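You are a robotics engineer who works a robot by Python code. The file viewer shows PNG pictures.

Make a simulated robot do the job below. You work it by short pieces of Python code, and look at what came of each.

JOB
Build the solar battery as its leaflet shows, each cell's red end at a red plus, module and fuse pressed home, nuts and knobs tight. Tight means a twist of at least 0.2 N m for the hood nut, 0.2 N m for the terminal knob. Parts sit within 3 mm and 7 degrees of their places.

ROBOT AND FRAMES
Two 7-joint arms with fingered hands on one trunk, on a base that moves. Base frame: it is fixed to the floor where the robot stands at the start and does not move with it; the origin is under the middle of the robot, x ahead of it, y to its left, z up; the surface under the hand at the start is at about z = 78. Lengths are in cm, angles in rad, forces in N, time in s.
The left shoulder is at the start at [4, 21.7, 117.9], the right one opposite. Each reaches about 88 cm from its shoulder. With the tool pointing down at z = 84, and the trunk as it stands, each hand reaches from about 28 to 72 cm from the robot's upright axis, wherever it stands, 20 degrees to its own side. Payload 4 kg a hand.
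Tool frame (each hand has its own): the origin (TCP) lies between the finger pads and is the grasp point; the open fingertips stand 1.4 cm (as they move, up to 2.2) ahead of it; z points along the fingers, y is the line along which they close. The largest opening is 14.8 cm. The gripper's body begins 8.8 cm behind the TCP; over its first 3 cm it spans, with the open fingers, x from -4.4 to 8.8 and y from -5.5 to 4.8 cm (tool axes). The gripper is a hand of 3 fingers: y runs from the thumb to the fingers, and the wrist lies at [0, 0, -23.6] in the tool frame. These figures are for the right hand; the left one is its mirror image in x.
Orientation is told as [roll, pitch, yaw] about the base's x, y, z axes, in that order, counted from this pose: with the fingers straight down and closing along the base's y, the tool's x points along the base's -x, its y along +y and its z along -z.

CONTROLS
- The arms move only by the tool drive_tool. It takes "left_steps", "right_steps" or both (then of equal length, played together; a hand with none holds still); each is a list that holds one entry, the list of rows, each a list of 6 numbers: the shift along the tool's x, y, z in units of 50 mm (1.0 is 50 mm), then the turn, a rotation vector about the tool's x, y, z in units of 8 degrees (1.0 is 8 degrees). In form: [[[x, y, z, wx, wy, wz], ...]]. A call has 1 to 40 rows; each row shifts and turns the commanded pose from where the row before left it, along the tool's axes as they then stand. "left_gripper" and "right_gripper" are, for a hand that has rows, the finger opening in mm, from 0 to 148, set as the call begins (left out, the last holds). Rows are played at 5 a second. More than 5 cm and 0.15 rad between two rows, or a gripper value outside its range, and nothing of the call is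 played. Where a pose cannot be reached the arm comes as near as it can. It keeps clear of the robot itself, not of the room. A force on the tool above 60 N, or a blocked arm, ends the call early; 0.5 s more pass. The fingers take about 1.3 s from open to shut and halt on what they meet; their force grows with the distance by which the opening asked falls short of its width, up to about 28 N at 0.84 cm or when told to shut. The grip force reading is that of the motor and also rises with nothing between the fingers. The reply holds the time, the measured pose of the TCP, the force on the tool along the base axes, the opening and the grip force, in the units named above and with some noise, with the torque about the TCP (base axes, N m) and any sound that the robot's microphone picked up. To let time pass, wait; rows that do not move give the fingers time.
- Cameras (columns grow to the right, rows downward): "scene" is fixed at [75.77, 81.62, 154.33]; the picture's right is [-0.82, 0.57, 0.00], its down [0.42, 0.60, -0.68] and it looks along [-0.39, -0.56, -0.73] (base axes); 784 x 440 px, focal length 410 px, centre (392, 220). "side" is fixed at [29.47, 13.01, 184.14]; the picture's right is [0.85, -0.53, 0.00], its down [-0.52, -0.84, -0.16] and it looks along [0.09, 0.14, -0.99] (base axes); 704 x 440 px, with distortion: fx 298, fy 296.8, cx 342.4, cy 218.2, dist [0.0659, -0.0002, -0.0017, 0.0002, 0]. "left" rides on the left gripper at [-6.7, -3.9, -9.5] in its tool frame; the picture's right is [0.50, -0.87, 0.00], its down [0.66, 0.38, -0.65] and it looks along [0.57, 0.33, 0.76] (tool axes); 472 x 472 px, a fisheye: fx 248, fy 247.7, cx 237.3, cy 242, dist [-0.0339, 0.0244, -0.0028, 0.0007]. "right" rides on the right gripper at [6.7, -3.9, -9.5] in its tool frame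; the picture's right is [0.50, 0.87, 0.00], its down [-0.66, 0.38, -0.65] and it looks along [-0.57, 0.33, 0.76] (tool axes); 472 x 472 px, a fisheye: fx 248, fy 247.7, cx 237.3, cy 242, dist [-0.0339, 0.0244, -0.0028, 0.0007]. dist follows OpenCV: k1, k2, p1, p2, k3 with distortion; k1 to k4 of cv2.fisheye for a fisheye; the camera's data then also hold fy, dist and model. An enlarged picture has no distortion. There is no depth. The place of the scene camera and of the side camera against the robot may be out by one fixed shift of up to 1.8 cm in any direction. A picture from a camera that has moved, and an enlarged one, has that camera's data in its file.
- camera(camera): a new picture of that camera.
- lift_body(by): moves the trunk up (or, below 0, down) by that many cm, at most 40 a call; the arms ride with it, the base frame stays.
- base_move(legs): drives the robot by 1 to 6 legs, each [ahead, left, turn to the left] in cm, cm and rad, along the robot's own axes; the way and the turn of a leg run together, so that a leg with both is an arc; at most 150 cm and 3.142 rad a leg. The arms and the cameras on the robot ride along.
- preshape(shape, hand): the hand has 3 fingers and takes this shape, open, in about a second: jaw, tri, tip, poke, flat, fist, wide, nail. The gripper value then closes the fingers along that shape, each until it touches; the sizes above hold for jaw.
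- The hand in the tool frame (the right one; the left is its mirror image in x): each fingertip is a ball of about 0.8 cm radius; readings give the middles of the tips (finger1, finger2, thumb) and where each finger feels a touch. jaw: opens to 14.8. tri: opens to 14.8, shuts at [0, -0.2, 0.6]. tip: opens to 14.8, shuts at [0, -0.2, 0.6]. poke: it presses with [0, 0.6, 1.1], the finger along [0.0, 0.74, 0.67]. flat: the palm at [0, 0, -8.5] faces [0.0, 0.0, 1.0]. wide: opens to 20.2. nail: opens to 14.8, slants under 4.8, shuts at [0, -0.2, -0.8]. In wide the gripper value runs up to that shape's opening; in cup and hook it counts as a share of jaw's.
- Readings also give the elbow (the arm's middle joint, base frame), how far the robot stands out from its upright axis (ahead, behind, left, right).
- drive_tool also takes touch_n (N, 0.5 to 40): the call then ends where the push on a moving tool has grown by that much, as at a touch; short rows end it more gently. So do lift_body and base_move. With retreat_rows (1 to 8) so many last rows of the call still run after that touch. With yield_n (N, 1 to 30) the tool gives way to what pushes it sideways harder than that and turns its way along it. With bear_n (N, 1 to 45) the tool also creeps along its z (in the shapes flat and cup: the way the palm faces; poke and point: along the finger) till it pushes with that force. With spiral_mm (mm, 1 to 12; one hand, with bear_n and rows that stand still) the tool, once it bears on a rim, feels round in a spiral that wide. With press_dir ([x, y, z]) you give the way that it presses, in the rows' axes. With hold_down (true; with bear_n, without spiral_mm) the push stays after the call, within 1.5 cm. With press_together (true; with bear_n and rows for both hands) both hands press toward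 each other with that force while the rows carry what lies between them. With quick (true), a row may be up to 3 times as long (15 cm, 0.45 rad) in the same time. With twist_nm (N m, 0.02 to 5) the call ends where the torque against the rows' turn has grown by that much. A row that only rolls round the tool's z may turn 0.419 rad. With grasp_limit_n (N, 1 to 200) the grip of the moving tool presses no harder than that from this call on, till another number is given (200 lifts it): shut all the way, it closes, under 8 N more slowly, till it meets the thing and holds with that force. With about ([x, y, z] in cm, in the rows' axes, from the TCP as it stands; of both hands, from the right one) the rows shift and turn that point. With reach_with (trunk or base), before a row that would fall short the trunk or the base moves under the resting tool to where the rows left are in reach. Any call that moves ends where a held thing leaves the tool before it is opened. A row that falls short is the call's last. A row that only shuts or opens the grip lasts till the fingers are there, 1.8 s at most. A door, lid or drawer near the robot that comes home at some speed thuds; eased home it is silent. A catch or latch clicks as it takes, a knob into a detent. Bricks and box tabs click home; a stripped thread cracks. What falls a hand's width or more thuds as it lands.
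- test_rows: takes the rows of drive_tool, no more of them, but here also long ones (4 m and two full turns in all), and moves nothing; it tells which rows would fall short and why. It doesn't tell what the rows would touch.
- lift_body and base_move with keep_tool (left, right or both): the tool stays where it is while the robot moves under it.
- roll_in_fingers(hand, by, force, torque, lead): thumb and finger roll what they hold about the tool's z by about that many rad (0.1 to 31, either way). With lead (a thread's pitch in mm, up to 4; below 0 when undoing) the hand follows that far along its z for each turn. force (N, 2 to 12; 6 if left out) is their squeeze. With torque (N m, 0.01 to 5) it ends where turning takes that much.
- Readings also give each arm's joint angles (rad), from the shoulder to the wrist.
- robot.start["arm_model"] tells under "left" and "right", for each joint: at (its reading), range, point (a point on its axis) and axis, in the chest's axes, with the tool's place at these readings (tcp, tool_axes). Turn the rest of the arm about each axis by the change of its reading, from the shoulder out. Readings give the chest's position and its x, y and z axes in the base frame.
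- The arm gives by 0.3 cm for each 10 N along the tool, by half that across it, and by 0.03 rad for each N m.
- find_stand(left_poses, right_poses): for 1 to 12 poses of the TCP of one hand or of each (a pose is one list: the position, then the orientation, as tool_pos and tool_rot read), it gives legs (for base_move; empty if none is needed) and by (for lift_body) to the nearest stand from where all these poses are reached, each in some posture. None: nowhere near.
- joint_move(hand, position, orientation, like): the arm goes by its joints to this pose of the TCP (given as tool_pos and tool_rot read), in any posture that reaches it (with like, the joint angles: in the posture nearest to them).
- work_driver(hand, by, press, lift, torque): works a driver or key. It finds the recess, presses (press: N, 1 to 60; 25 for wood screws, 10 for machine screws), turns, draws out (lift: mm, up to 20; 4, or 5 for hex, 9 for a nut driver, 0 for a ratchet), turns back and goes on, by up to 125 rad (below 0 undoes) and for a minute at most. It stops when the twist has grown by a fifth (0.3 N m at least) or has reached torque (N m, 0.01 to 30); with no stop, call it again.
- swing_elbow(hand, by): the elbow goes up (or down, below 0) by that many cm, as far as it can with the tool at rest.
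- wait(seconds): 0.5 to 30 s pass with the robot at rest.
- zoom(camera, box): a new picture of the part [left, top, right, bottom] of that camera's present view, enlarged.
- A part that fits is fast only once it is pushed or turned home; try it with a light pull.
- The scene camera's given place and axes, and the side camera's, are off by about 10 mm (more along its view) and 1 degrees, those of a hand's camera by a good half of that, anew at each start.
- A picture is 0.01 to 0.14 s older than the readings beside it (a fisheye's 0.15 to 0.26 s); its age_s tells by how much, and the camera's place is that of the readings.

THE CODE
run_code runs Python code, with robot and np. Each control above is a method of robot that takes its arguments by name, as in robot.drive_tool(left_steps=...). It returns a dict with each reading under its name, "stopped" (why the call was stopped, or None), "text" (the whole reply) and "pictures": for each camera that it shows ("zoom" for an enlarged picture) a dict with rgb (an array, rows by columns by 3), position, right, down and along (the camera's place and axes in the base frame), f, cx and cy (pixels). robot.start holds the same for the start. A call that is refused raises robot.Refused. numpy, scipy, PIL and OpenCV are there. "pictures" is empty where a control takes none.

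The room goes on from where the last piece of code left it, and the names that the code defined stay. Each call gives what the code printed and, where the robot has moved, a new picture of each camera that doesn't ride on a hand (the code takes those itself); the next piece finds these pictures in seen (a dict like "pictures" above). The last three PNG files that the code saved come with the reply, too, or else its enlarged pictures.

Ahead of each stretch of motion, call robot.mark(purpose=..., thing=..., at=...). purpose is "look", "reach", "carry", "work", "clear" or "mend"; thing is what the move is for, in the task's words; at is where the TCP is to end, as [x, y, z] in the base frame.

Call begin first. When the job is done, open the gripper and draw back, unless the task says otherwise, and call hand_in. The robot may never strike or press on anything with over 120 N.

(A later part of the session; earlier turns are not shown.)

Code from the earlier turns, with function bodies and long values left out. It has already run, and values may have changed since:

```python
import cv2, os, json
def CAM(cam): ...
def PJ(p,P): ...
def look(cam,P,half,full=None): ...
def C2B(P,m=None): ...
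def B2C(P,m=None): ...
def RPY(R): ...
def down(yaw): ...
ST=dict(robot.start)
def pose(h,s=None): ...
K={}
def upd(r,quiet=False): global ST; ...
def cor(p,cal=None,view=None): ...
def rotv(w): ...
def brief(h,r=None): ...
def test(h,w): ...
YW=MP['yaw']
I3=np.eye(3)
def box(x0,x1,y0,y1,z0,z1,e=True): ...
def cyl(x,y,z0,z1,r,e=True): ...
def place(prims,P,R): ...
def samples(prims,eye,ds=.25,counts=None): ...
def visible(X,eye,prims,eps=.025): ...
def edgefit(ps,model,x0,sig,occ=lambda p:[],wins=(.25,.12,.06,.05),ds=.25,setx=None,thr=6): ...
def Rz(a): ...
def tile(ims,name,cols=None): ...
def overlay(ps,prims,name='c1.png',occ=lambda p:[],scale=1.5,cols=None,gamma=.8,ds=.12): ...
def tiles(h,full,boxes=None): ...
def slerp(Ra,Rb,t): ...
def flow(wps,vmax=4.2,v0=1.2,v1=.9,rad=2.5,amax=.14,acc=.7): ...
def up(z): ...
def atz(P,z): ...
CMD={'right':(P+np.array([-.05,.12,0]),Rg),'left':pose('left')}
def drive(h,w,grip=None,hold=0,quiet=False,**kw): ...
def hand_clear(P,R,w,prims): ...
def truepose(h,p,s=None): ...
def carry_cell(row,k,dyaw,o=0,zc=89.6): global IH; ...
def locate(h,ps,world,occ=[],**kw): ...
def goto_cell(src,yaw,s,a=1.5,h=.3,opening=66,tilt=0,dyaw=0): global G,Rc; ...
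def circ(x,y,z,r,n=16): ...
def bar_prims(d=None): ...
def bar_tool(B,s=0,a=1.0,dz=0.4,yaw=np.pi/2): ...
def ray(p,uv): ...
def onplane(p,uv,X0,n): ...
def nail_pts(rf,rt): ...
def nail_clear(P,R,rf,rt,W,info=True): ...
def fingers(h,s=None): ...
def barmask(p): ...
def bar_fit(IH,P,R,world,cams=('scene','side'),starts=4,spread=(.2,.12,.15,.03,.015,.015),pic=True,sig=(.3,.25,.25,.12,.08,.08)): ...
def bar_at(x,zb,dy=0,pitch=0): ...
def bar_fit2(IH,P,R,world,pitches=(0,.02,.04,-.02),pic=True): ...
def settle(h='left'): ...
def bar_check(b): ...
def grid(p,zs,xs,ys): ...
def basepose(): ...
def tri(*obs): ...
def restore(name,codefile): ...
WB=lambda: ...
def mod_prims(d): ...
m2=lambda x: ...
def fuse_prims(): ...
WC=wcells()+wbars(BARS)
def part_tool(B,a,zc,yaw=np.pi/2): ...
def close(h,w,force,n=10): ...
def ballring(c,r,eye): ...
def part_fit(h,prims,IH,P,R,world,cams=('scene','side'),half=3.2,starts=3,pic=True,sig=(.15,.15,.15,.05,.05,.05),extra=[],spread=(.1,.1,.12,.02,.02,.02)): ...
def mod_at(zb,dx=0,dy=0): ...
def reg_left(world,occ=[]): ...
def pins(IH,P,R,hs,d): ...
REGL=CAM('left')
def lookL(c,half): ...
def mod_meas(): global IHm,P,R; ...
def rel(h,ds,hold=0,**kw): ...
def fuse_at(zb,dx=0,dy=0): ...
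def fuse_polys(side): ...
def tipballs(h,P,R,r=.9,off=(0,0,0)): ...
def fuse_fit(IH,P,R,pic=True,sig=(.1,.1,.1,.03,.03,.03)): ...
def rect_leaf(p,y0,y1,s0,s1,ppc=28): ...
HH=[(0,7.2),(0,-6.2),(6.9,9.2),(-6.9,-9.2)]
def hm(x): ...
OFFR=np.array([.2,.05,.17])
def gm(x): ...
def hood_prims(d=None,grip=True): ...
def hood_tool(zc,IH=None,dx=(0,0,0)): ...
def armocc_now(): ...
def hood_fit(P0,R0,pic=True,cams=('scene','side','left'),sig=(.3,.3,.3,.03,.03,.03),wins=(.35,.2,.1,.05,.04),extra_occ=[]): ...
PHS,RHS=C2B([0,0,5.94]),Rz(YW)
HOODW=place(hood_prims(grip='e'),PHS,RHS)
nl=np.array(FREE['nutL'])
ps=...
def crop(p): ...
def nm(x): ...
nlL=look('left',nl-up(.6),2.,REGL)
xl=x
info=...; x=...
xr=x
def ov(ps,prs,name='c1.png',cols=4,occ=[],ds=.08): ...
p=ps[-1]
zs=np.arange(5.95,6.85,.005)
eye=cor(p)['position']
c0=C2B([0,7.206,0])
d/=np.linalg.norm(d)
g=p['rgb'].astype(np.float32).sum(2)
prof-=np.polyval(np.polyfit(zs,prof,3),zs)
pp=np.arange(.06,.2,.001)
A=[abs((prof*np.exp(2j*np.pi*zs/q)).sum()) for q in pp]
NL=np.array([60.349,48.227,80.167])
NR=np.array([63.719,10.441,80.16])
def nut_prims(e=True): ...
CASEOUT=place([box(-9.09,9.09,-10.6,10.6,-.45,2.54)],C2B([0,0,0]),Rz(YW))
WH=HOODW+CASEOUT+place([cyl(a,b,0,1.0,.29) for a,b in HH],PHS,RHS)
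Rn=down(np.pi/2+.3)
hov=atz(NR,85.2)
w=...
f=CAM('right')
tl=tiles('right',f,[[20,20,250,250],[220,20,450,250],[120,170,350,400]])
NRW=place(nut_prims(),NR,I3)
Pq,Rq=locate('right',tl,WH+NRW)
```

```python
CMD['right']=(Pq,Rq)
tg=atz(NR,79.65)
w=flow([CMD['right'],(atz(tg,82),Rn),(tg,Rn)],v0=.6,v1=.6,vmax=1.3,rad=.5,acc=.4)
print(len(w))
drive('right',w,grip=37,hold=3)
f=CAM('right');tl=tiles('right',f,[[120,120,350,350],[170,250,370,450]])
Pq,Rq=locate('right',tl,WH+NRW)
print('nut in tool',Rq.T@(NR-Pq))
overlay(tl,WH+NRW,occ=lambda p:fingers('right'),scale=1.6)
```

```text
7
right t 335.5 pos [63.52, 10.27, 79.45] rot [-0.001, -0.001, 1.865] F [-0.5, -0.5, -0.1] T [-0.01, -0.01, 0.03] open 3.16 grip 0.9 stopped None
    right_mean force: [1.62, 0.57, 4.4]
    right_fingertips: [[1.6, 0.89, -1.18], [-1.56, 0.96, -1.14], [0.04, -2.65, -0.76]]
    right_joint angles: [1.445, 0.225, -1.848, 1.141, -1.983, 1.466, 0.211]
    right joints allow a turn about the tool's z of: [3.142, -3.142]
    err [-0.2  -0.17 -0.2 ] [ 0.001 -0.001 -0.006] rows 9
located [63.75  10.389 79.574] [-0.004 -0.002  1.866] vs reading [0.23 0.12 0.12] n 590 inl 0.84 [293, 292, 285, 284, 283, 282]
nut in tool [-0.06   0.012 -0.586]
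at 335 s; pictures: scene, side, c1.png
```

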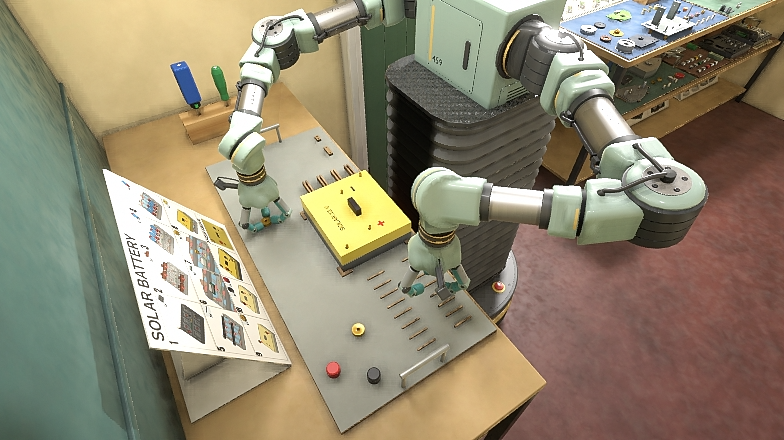

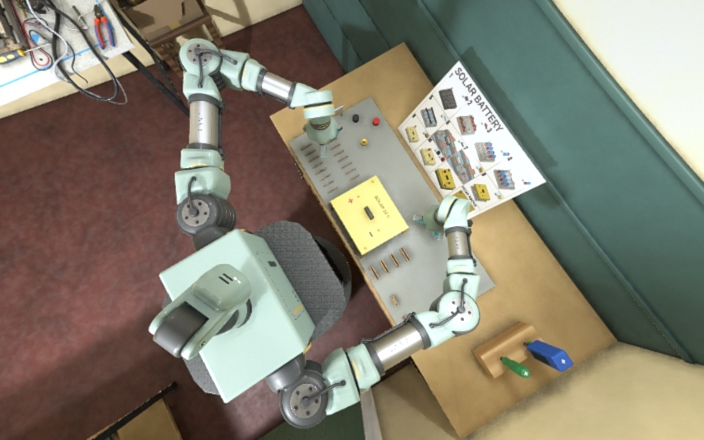

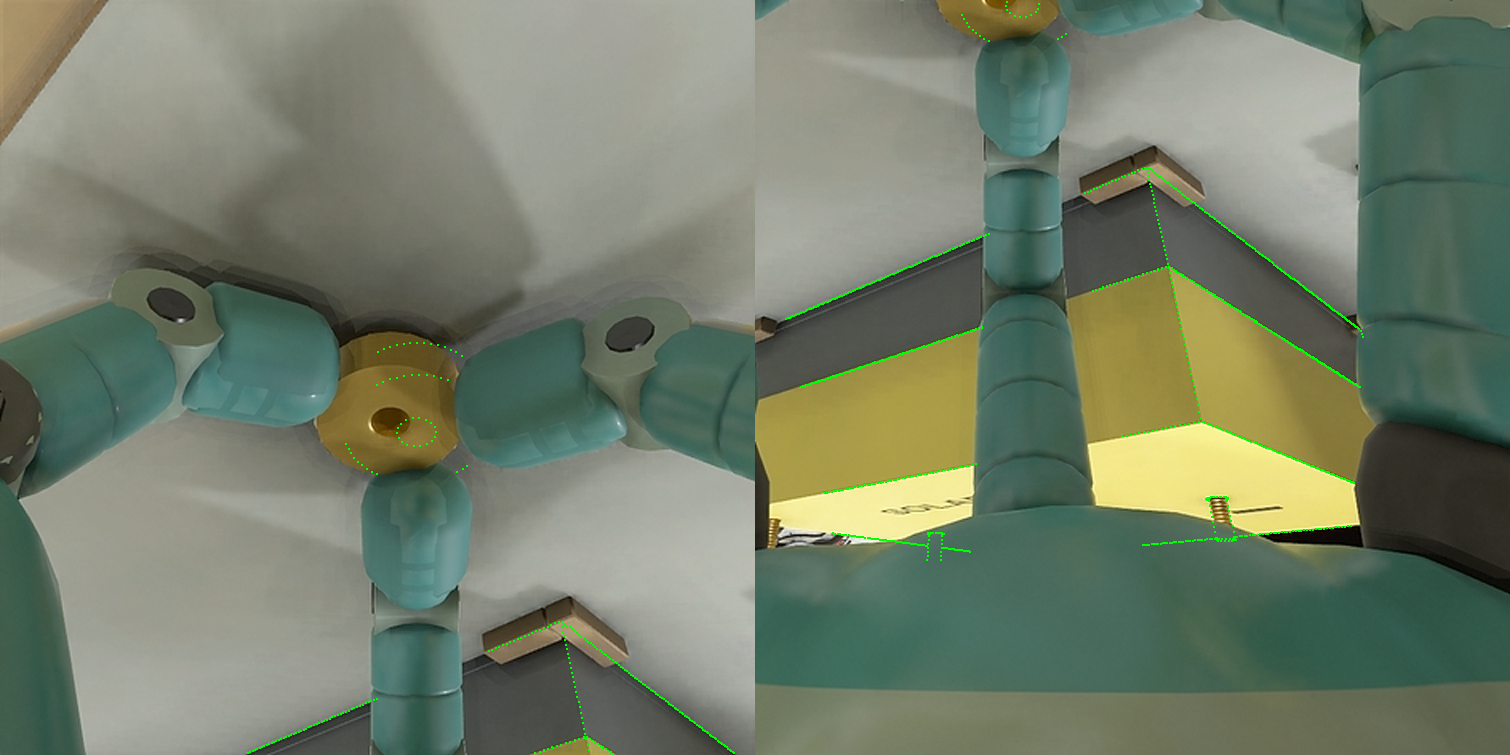

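```python
r=robot.camera(camera='right');print({k:r[k] for k in r if k.startswith('right') or k=='time_s'})
print(r['text'])
f=CAM('right');tl=tiles('right',f,[[160,160,310,310],[170,250,370,450]])
Pq,Rq=locate('right',tl,WH)
a=look('scene',NR-up(.6),3.)
x,info=edgefit([tl[0],a],lambda x:place(nut_prims(),NR+x,I3),[.45,0,0],[.3,.3,.05],occ=lambda p:fingers('right'),wins=(.3,.15,.08,.05),ds=.05);print(x.round(2),info,Rq.T@(NR+x-Pq))
overlay(tl[:1]+[a],place(nut_prims(),NR+x,I3),scale=1.4)
```

```text
{}
taken
located [63.714 10.425 79.548] [-0.004 -0.002  1.867] vs reading [0.19 0.16 0.1 ] n 488 inl 0.84 [239, 239, 235, 233, 233, 233]
[0.51 0.19 0.04] {'n': 296, 'inl': 0.81, 'sd': array([0.008, 0.004, 0.005])} [-0.048 -0.551 -0.654]
at 335 s; pictures: c1.png
```

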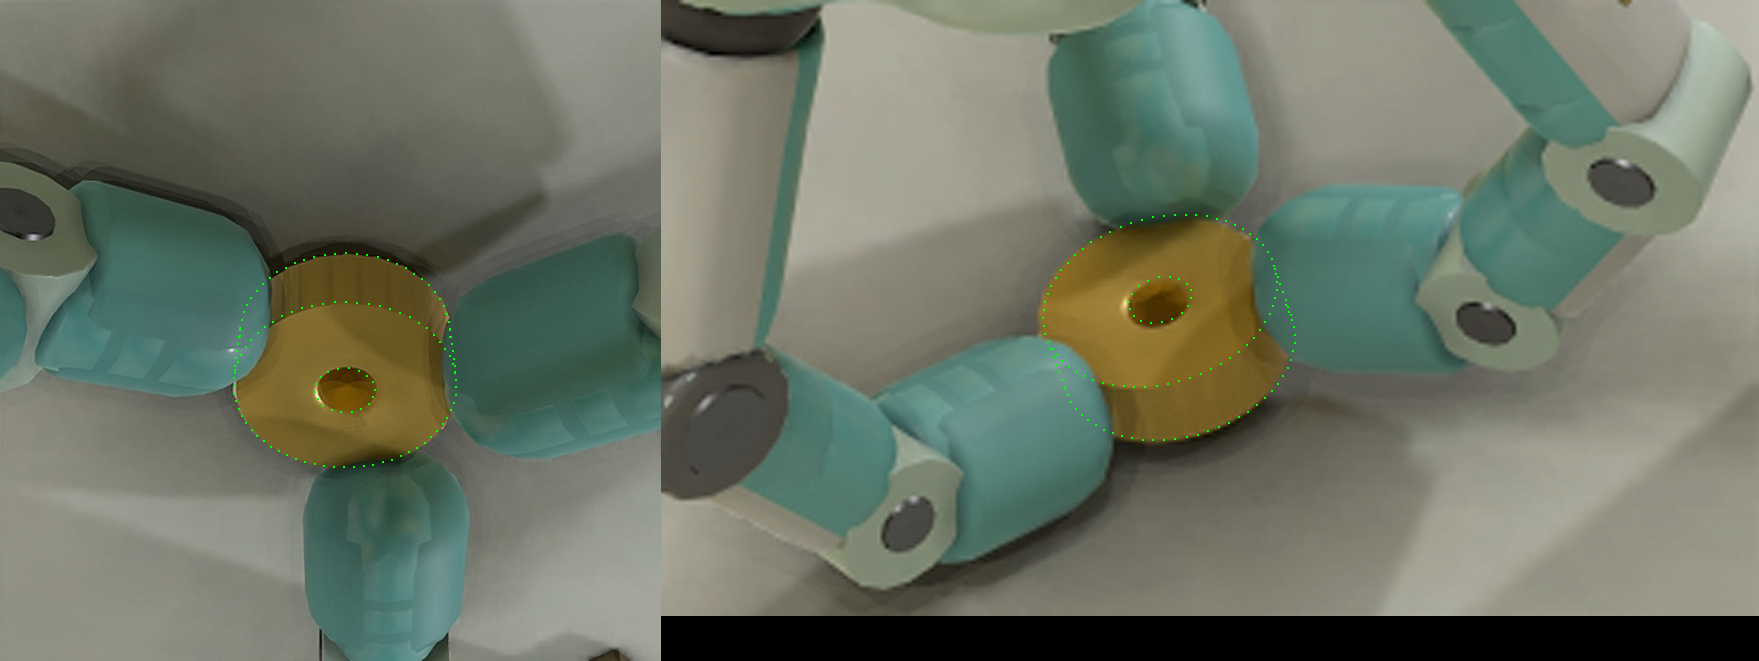

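```python
NR=NR+np.array([x[0],x[1],0]);NRW=place(nut_prims(),NR,I3)
CMD['right']=(Pq,Rq)
robot.mark(purpose='mend',thing='hood nut',at=list(map(float,atz(NR,78.9))))
w=[CMD['right']]*2+[(atz(Pq+(NR-Pq)*.5,Pq[2]),Rn),(atz(NR,Pq[2]),Rn)]
drive('right',w,grip=42,hold=2)
f=CAM('right');tl=tiles('right',f,[[160,160,310,310],[170,250,370,450]])
Pq,Rq=locate('right',tl,WH)
a=look('scene',NR-up(.6),3.)
x,info=edgefit([tl[0],a],lambda x:place(nut_prims(),NR+x,I3),[0,0,0],[.3,.3,.05],occ=lambda p:fingers('right'),wins=(.3,.15,.08,.05),ds=.05);print(x.round(2),info,Rq.T@(NR+x-Pq))
overlay(tl[:1]+[a],place(nut_prims(),NR+x,I3),scale=1.4)
```

```text
right t 336.9 pos [63.99, 10.45, 79.59] rot [0.007, 0.002, 1.874] F [-0.4, 0.4, 0.6] T [-0.01, 0.02, 0.0] open 4.1 grip 0.2 stopped None
    right_mean force: [-0.16, -0.28, -0.45]
    right_fingertips: [[2.43, 1.44, -0.79], [-2.45, 1.45, -0.82], [-0.02, -2.89, -0.74]]
    right_joint angles: [1.447, 0.204, -1.852, 1.098, -1.969, 1.48, 0.175]
    right joints allow a turn about the tool's z of: [3.142, -3.142]
    err [-0.23 -0.18  0.04] [-0.004  0.006  0.003] rows 5
located [64.151 10.717 79.667] [0.006 0.003 1.876] vs reading [0.16 0.27 0.08] n 525 inl 0.84 [259, 253, 253, 253, 252, 250]
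[-0.15 -0.05  0.03] {'n': 551, 'inl': 0.91, 'sd': array([0.004, 0.003, 0.004])} [ 0.106  0.119 -0.527]
at 337 s; pictures: scene, side, c1.png
```

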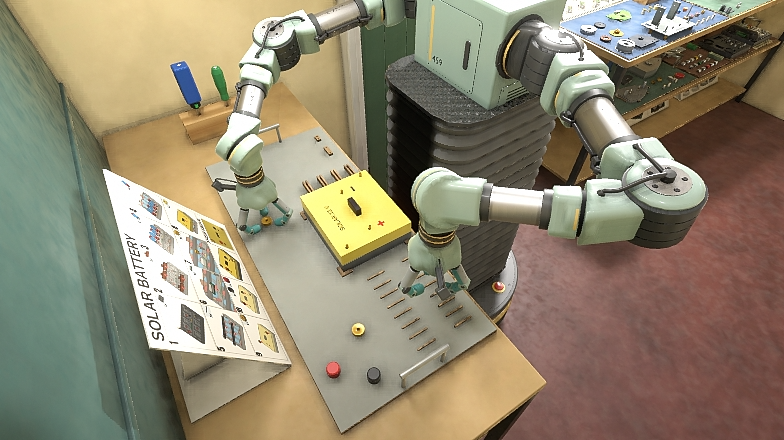

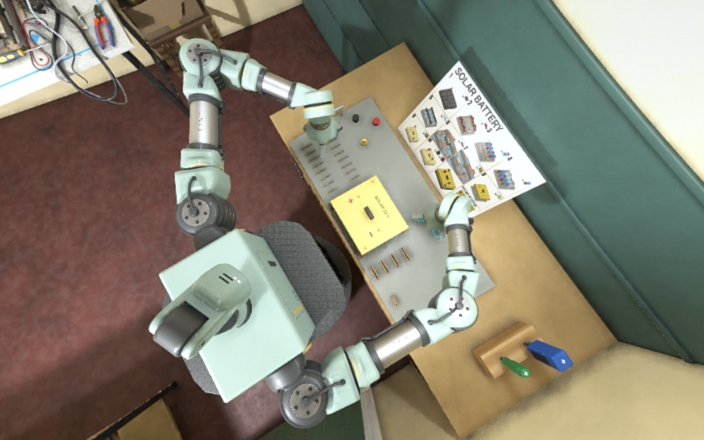

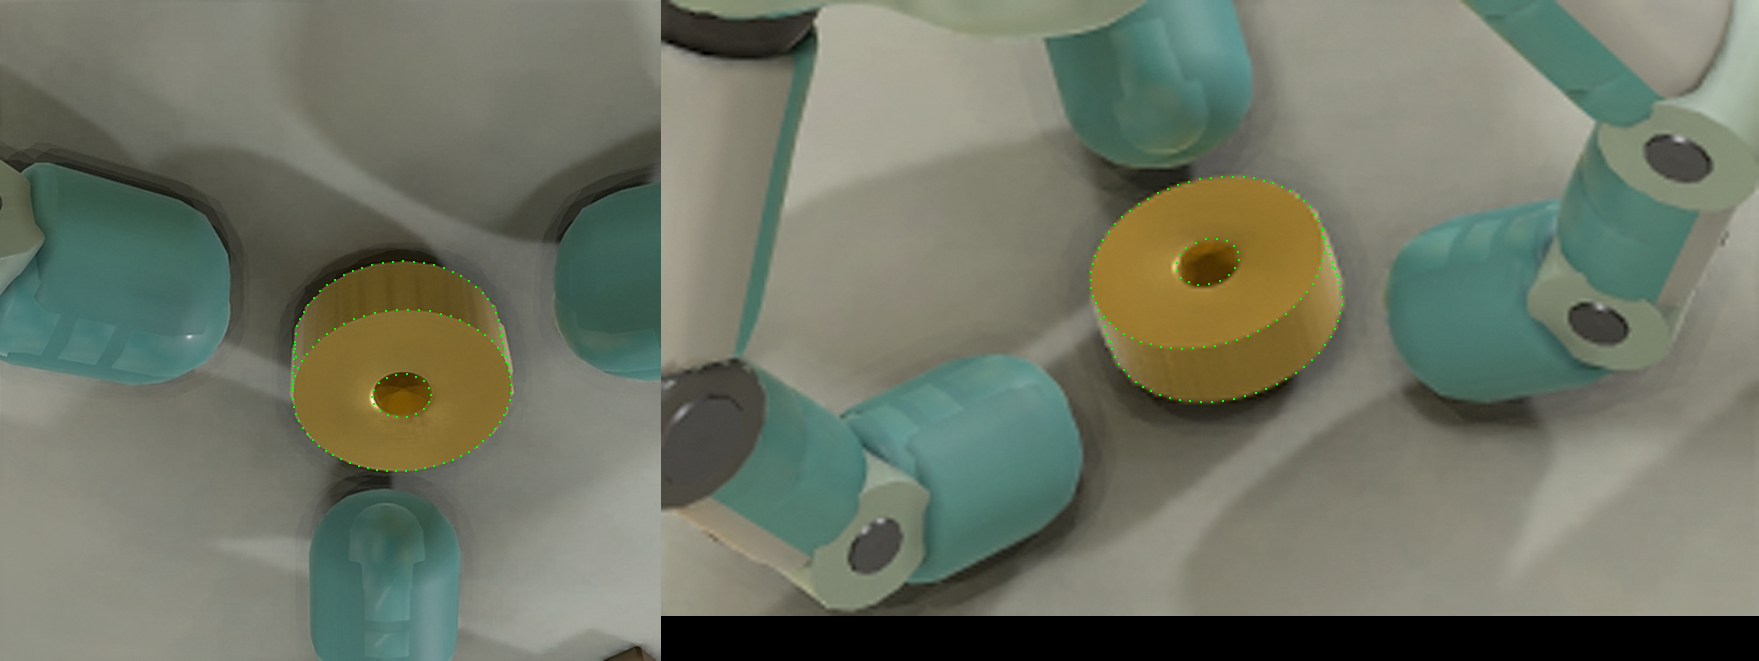

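```python
NR=NR+np.array([x[0],x[1],0]);NRW=place(nut_prims(),NR,I3)
CMD['right']=(Pq,Rq)
robot.mark(purpose='reach',thing='hood nut',at=list(map(float,atz(NR,78.9))))
c=Pq+(NR-Pq)*.6
w=[CMD['right']]+[(atz(c,z),Rn) for z in(79.45,79.25,79.1,78.95,78.8,78.65)]
drive('right',w,hold=1,touch_n=2.5)
if ST['stopped']:
    rel('right',[],hold=8,right_gripper=0.,grasp_limit_n=10,bear_n=2)
f=CAM('right');tl=tiles('right',f,[[160,160,310,310],[170,250,370,450]])
Pq,Rq=locate('right',tl,WH)
a=look('scene',NR-up(.6),3.)
x,info=edgefit([tl[0],a],lambda x:place(nut_prims(),NR+x,I3),[0,0,0],[.3,.3,.05],occ=lambda p:fingers('right'),wins=(.3,.15,.08,.05),ds=.05);print(x.round(2),info,Rq.T@(NR+x-Pq))
overlay(tl[:1]+[a],place(nut_prims(),NR+x,I3),scale=1.4)
```

```text
right t 338.6 pos [64.0, 10.45, 79.04] rot [0.003, -0.003, 1.862] F [0.4, 0.7, 0.7] T [0.02, 0.01, -0.01] open 4.2 grip 0.1 stopped stopped in row 6 (right hand): the force on the tool changed by as much as was asked; the commanded pose now lies on the row's line, as far along as the tool got
    right_fingertips: [[2.43, 1.44, -0.79], [-2.53, 1.33, -0.87], [-0.02, -2.89, -0.74]]
    right_touch: [[2.22, 1.02, -0.01], [-2.06, 1.29, 0.03], -]
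    right_joint angles: [1.435, 0.208, -1.848, 1.094, -1.972, 1.464, 0.183]
    right joints allow a turn about the tool's z of: [3.142, -3.142]
    stopped in row 6 (right hand): the force on the tool changed by as much as was asked; the commanded pose now lies on the row's line, as far along as the tool got
    err [-0.1  -0.19  0.  ] [ 0.002  0.004 -0.009] rows 7
right t 341.1 pos [64.0, 10.46, 78.92] rot [0.001, -0.003, 1.862] F [0.7, -0.6, 2.6] T [-0.06, 0.0, 0.01] open 2.26 grip 9.7 stopped None
    right_mean force: [0.07, -0.17, 1.63]
    right_fingertips: [[1.57, 0.81, -1.0], [-1.45, 0.79, -0.99], [0.04, -1.94, -0.91]]
    right_touch: [[1.24, 0.65, -0.63], [-1.09, 0.5, -0.84], [0.02, -1.39, -0.89]]
    right_joint angles: [1.433, 0.206, -1.848, 1.094, -1.974, 1.463, 0.187]
    right joints allow a turn about the tool's z of: [2.967, -3.142]
located [64.249 10.563 79.014] [-0.002 -0.003  1.865] vs reading [0.25 0.1  0.09] n 422 inl 0.88 [211, 210, 209, 207, 207, 207]
[ 0.2  -0.    0.02] {'n': 189, 'inl': 0.86, 'sd': array([0.008, 0.006, 0.007])} [-0.017 -0.029 -1.165]
at 341 s; pictures: scene, side, c1.png
```

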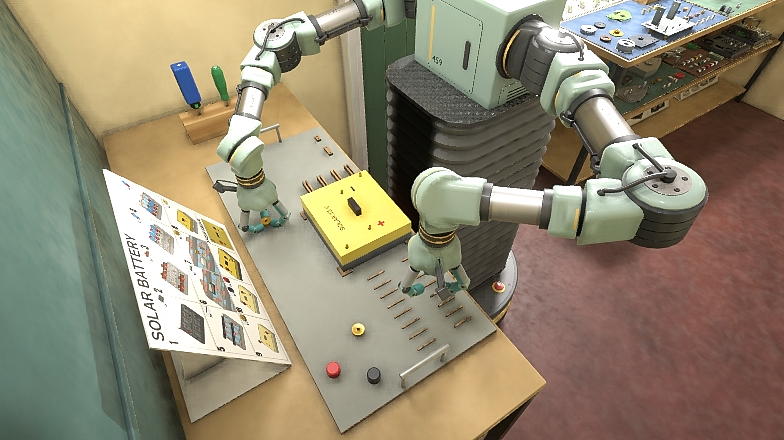

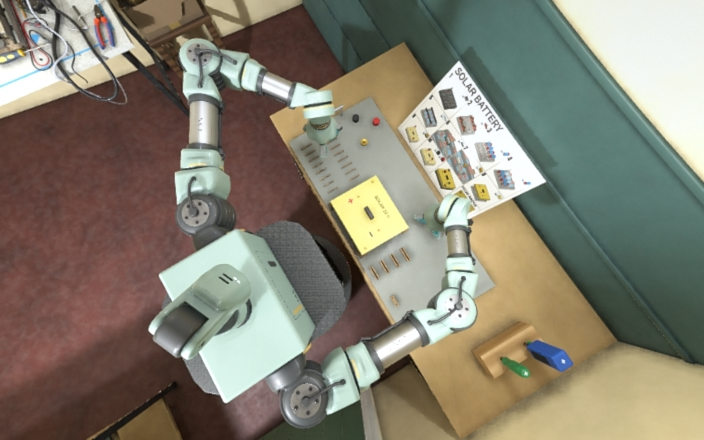

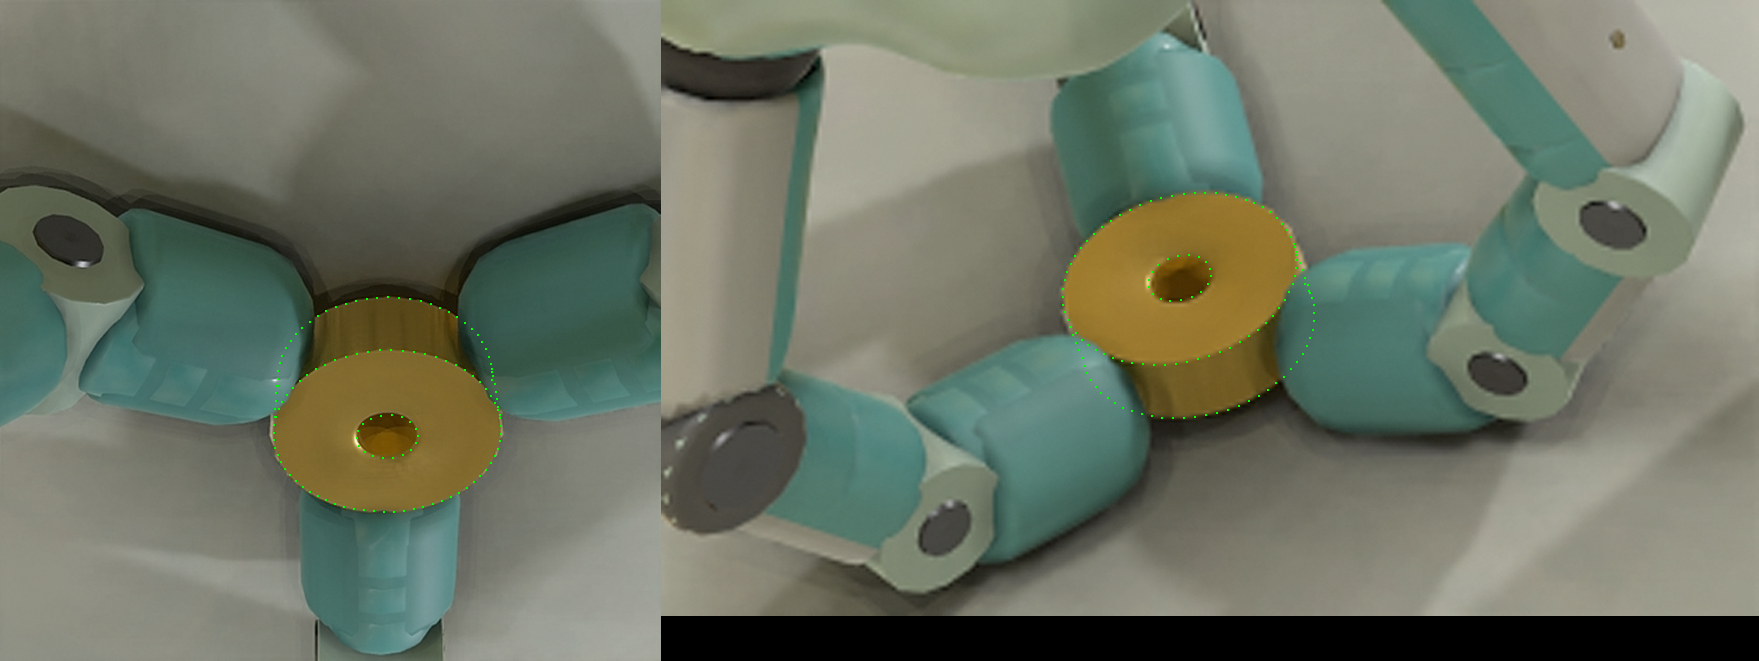

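```python
NRp=NR+x
IHn=(Rq.T@(NRp-Pq),Rq.T@I3)
SNR=C2B([-6.9,-9.2,7.01]);SFL=C2B([6.9,9.2,7.01]);print(SNR,SFL)
def nut_tool(S,gap,IH,R,h=1.3):
    # keep the tool's yaw R, tilt so that the nut is level
    ax=R@IH[1][:,2];Rt=rotv(np.cross(ax,[0,0,1.]))@R
    return S+up(gap+h)-Rt@IH[0],Rt
CMD['right']=(Pq,Rq)
Ph,Rh=nut_tool(SNR,.5,IHn,Rn)
w=flow([CMD['right'],(atz(Pq,84),Rq),(atz(Pq+(Ph-Pq)*.2,89.0),Rh),(atz(Ph,89.),Rh),(Ph,Rh)],v0=.6,v1=.6,rad=2,vmax=3.8,acc=.5)
print([round(float(nail_clear(P,R,1.8,1.9,WH,False)),2) for P,R in w]);test('right',w)
robot.mark(purpose='carry',thing='hood nut',at=list(map(float,Ph-up(.5)-OFFR)))
drive('right',w,hold=4)
def nut_fit(h,IH,prims,world,boxes=None,third=None,pic=True):
    f=CAM(h)
    bx=boxes or ([[40,40,240,240],[230,40,430,240],[110,170,370,430]])
    tl=tiles(h,f,bx);P,R=pose(h)
    P,R=locate(h,tl,world,occ=place(prims,P+R@IH[0],R@IH[1]))
    Pb=P+R@IH[0];js=[look(h,Pb-up(.5),2.0,f)];sc=[look('scene',Pb-up(.8),2.6)]+([third(Pb-up(.8),2.6)] if third else [])
    R0=IH[1];fo=fingers(h)+world
    m=lambda x:place(prims,P+R@x[:3],R@rotv([x[3],x[4],0])@R0)
    best=None
    for use in(js+sc,):
        x,info=edgefit(use,m,list(IH[0])+[0,0],[.15,.15,.15,.06,.06],occ=lambda p:[],wins=(.15,.08,.05,.035),ds=.04)
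    IH=(x[:3],rotv([x[3],x[4],0])@R0);Pb,Rb=P+R@IH[0],R@IH[1]
    print('in hand',x[:3].round(3),np.degrees(x[3:]).round(1),info['n'],info['inl'],'top (case)',B2C(Pb).round(3),'axis deg',np.degrees(Rb[:2,2]).round(1))
    if pic:
        ov(js+sc+tl[2:],[m(x)+world]*4,occ=[],ds=.07)
    return IH,P,R
IHn,Pq,Rq=nut_fit('right',IHn,nut_prims(),WH,third=lookL)
```

```text
[39.174 14.777 86.369] [53.466 32.798 86.369]
[3.93, 3.93, 3.93, 4.28, 3.97, 4.07, 3.65, 3.65, 3.63, 3.65, 2.81, 2.71, 1.85, 1.27]
every row is in reach
right t 344.8 pos [38.84, 14.62, 86.78] rot [0.003, -0.004, 1.872] F [1.2, -0.7, -0.4] T [0.01, -0.01, 0.02] open 2.16 grip 10.2 stopped None
    right_mean force: [0.11, 0.36, -0.71]
    right_fingertips: [[1.56, 0.9, -0.86], [-1.6, 0.79, -0.96], [0.04, -1.94, -0.91]]
    right_touch: [[1.14, 0.59, -0.87], [-1.17, 0.48, -0.88], [-0.05, -1.29, -0.83]]
    right_joint angles: [1.553, 0.309, -1.812, 2.203, -2.231, 1.651, 1.112]
    right joints allow a turn about the tool's z of: [2.443, -4.538]
    err [-0.31 -0.14 -0.22] [-0.001  0.005  0.001] rows 17
located [39.096 14.683 86.963] [ 0.002 -0.005  1.877] vs reading [0.26 0.06 0.18] n 601 inl 0.82 [294, 294, 293, 293, 291, 291]
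in hand [-0.036 -0.032 -1.174] [-0.   0.8] 804 0.85 top (case) [-6.953 -9.256  8.778] axis deg [0.  0.8]
at 345 s; pictures: scene, side, c1.png
```

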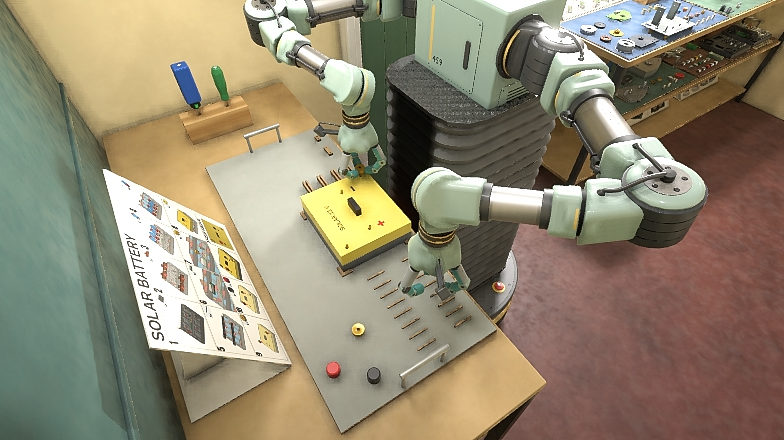

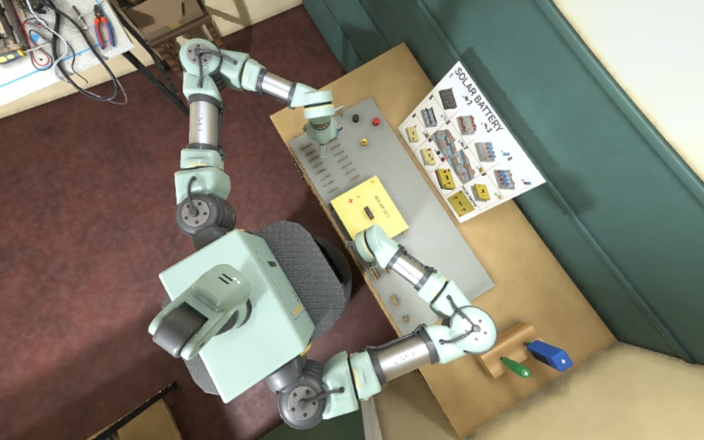

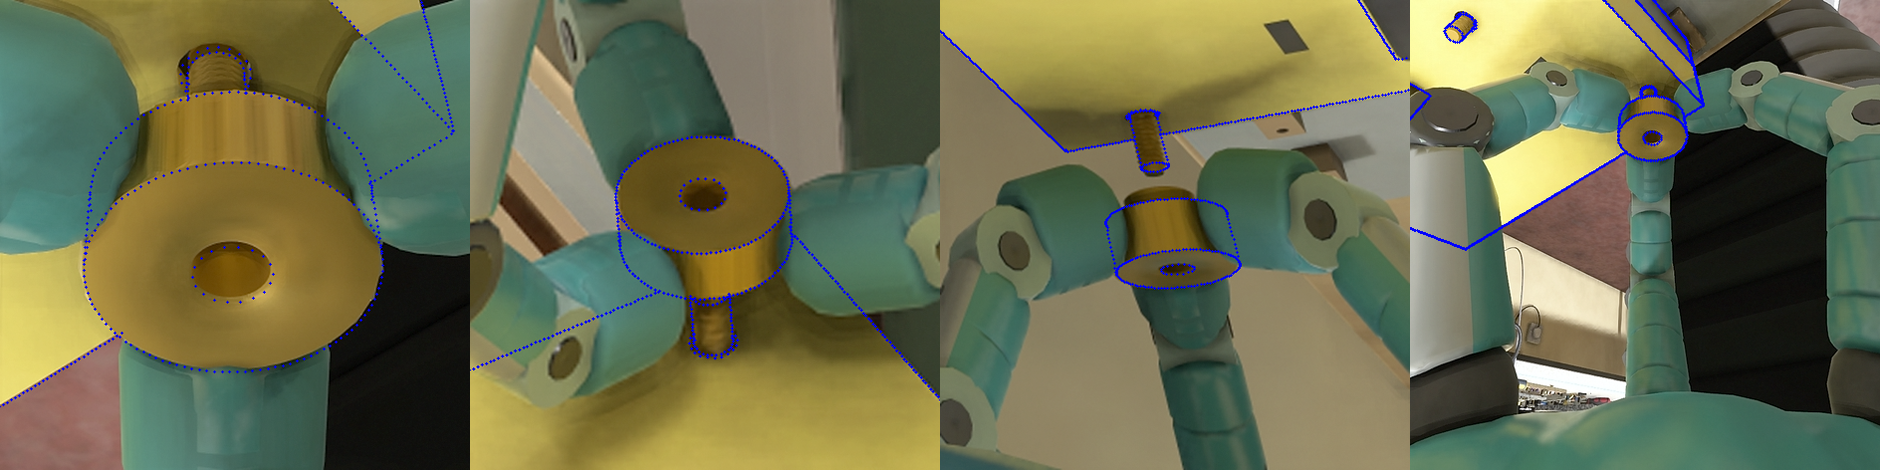

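```python
CMD['right']=(Pq,Rq)
w=[CMD['right']]+[nut_tool(SNR,g,IHn,Rq) for g in(.3,.15,0,-.15,-.3,-.45,-.6,-.75,-.9)]
drive('right',w,hold=1,touch_n=2.5)
IHn,Pq,Rq=nut_fit('right',IHn,nut_prims(),WH,third=lookL)
```

```text
right t 347.2 pos [38.94, 14.64, 85.71] rot [-0.002, -0.018, 1.873] F [0.4, 0.5, -0.4] T [-0.02, 0.01, -0.03] open 2.1 grip 10.6 stopped stopped in row 10 (right hand): the force on the tool changed by as much as was asked; the commanded pose now lies on the row's line, as far along as the tool got
    right_fingertips: [[1.56, 0.9, -0.86], [-1.58, 0.84, -0.81], [0.04, -1.94, -0.91]]
    right_touch: [[1.12, 0.63, -0.92], [-1.02, 0.56, -0.76], [-0.03, -1.31, -0.94]]
    right_joint angles: [1.529, 0.319, -1.824, 2.199, -2.258, 1.628, 1.114]
    right joints allow a turn about the tool's z of: [2.443, -4.538]
    stopped in row 10 (right hand): the force on the tool changed by as much as was asked; the commanded pose now lies on the row's line, as far along as the tool got
    err [-0.21 -0.11  0.  ] [ 0.     0.    -0.004] rows 10
located [39.136 14.706 85.851] [-0.002 -0.02   1.877] vs reading [0.2  0.07 0.14] n 534 inl 0.85 [266, 263, 263, 261, 260, 259]
in hand [-0.042 -0.037 -1.161] [ 0.2 -0.2] 781 0.85 top (case) [-6.91  -9.242  7.654] axis deg [-0.1 -0.3]
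at 347 s; pictures: scene, side, c1.png
```

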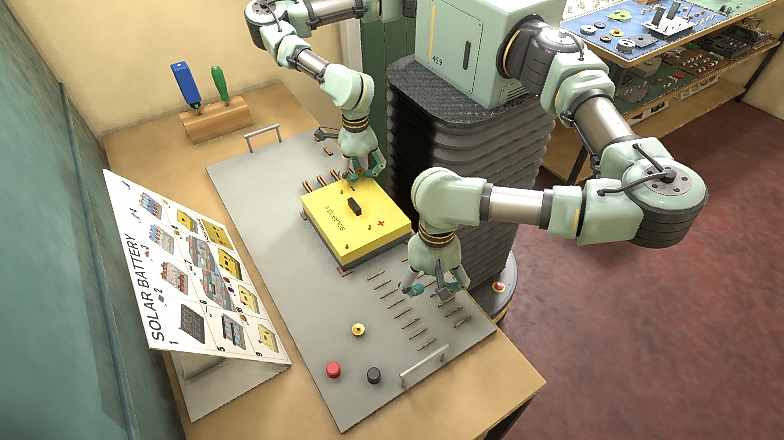

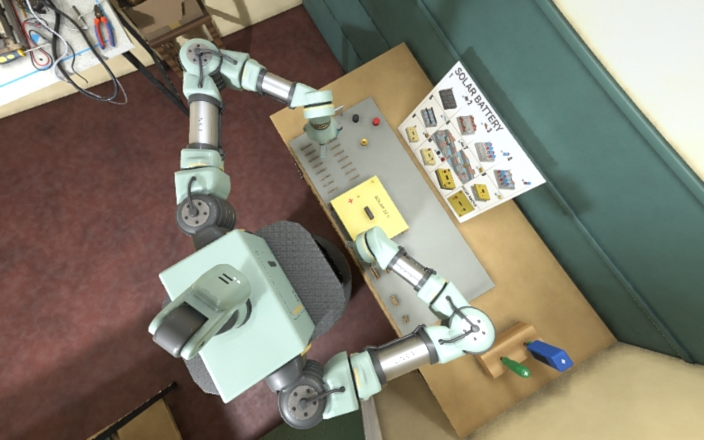

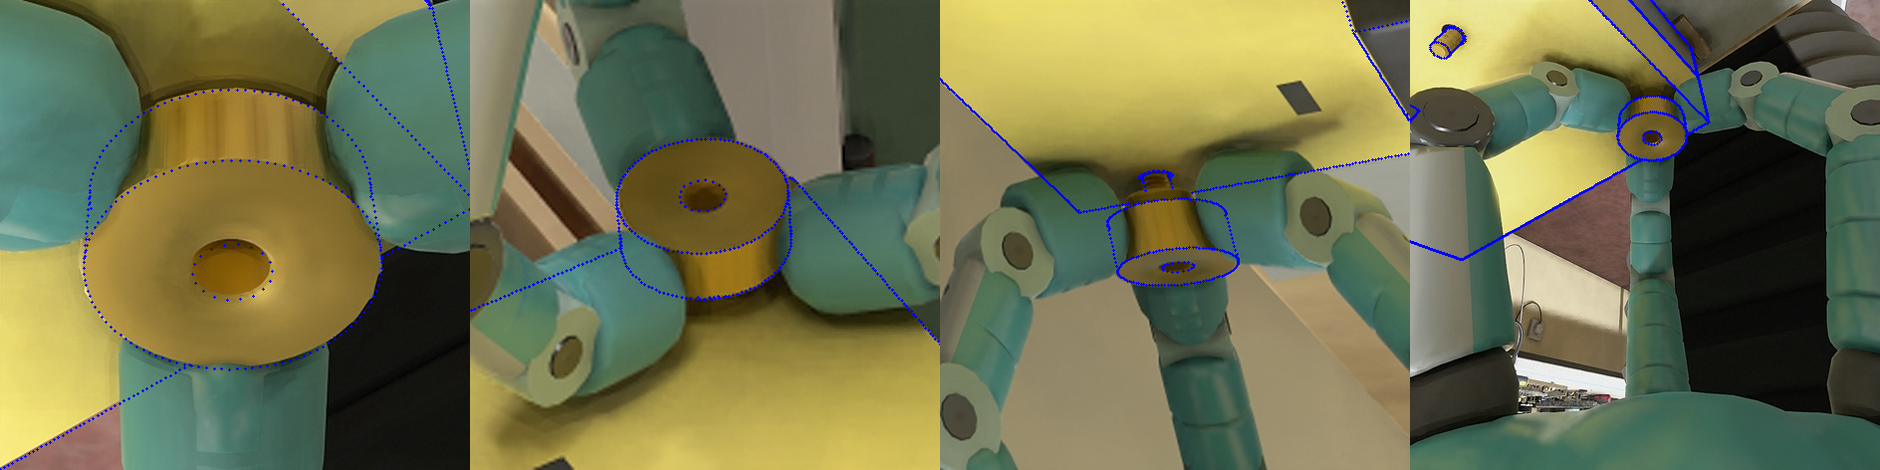

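```python
robot.mark(purpose='work',thing='hood nut',at=[38.95,14.65,85.3])
r=upd(robot.roll_in_fingers(hand='right',by=7.,lead=1.,torque=.3),True);brief('right')
IHn,Pq,Rq=nut_fit('right',IHn,nut_prims(),WH,third=lookL)
```

```text
right t 375.8 pos [38.86, 14.69, 85.6] rot [0.014, -0.028, 1.144] F [-0.1, -0.2, 0.3] T [0.0, 0.0, -0.01] open 3.02 grip 0.0 stopped None
    right_mean force: [-0.26, 0.08, 0.15]
    right_fingertips: [[1.96, 1.27, -0.81], [-1.99, 1.19, -0.77], [-0.06, -2.37, -0.84]]
    right_joint angles: [1.367, 0.353, -1.646, 2.204, -2.416, 1.862, 1.691]
    fingers rolled: 6.999
    strokes: 4
located [39.044 14.732 85.641] [ 0.01  -0.03   1.146] vs reading [0.18 0.04 0.04] n 595 inl 0.85 [271, 270, 270, 268, 267, 267]
in hand [-0.057 -0.067 -1.253] [1.2 0.8] 981 0.84 top (case) [-6.948 -9.261  7.535] axis deg [-0.7  0.2]
at 376 s; pictures: scene, side, c1.png
```

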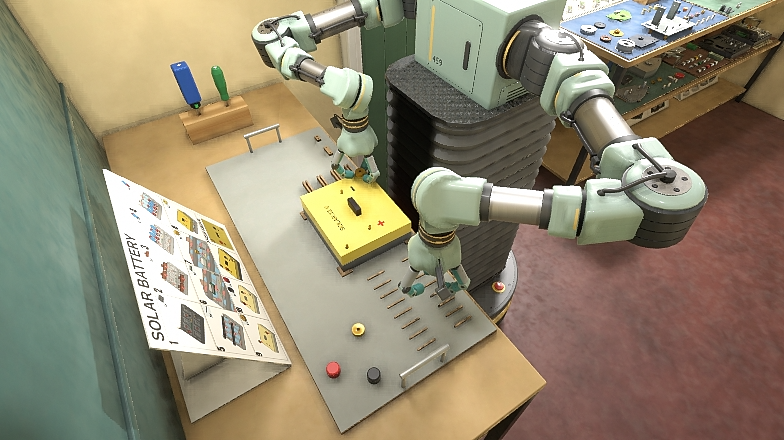

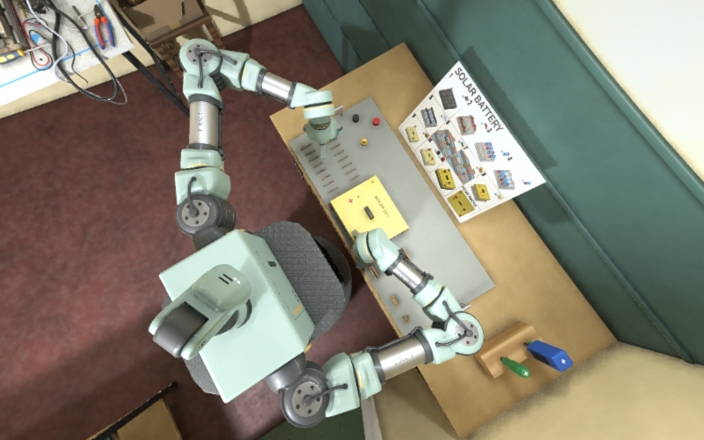

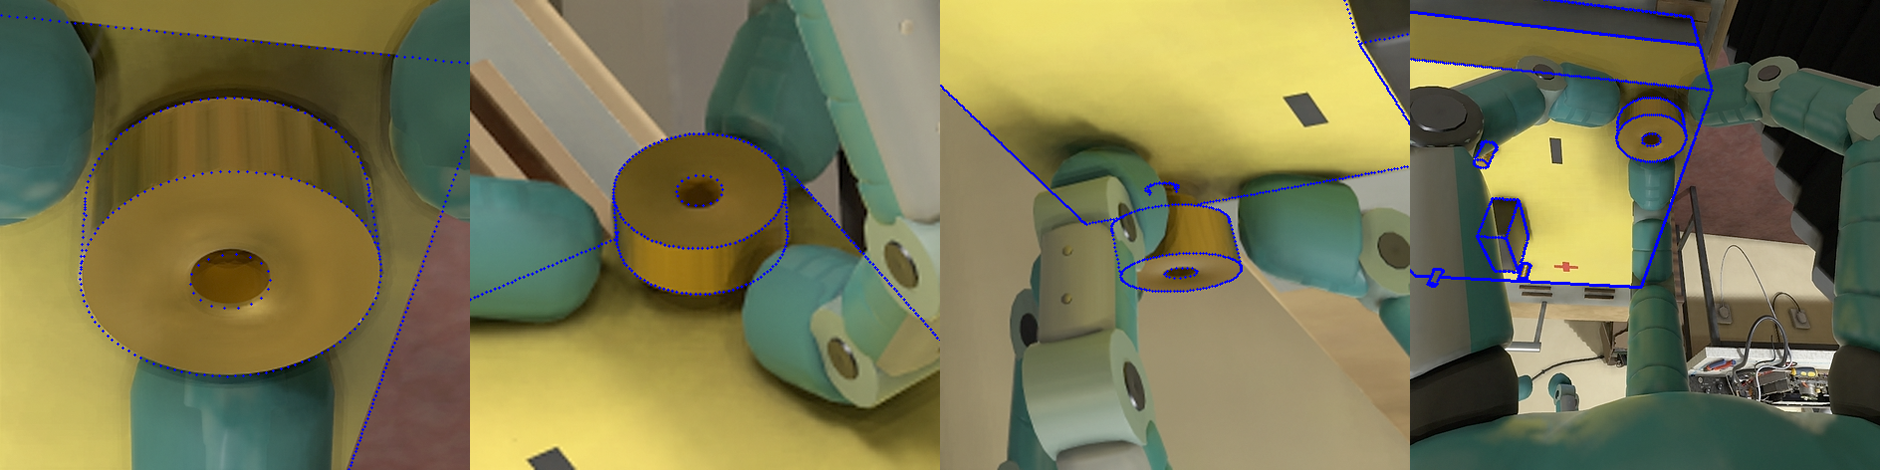

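```python
CMD['right']=(Pq,Rq)
yw=RPY(Rq)[2]
tg=atz(SNR,Pq[2]+.17)+np.array([-.01,-.02,0])
drive('right',[CMD['right'],(tg,down(yw))],hold=1,grasp_limit_n=200)
r=upd(robot.roll_in_fingers(hand='right',by=24.,lead=1.,torque=.35),True);brief('right')
IHn,Pq,Rq=nut_fit('right',(IHn[0]+up(.1),pose('right')[1].T),nut_prims(),WH,third=lookL)
```

```text
right t 376.5 pos [38.94, 14.75, 85.77] rot [0.002, 0.003, 1.144] F [0.3, 0.7, -0.3] T [0.01, 0.0, -0.02] open 3.02 grip 0.1 stopped None
    right_fingertips: [[1.96, 1.27, -0.81], [-1.99, 1.19, -0.77], [-0.06, -2.37, -0.84]]
    right_joint angles: [1.386, 0.326, -1.658, 2.182, -2.402, 1.887, 1.686]
    right joints allow a turn about the tool's z of: [1.745, -5.236]
    err [-0.22 -0.01 -0.04] [-0.002  0.003 -0.002] rows 2
right t 449.9 pos [39.2, 15.44, 85.77] rot [-0.009, 0.019, -0.282] F [-0.8, -0.3, 3.0] T [0.02, -0.11, 0.01] open 5.1 grip 0.0 stopped None
    right_mean force: [-0.61, 0.32, 0.9]
    right_fingertips: [[2.84, 1.7, -0.65], [-2.88, 1.66, -0.59], [-0.08, -3.38, -0.62]]
    right_touch: [-, [-2.58, 1.51, 0.19], -]
    right_joint angles: [1.168, 0.304, -1.412, 2.149, -2.679, 2.26, 2.815]
    fingers rolled: 17.104
    strokes: 6
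located [39.276 15.3   85.866] [-0.011  0.024 -0.281] vs reading [ 0.08 -0.14  0.1 ] n 735 inl 0.68 [288, 286, 285, 284, 262, 260]
in hand [-0.076 -0.151 -1.106] [-1.1 -0.4] 545 0.82 top (case) [-6.748 -8.834  7.612] axis deg [-0.4 -0.9]
at 450 s; pictures: scene, side, c1.png
```

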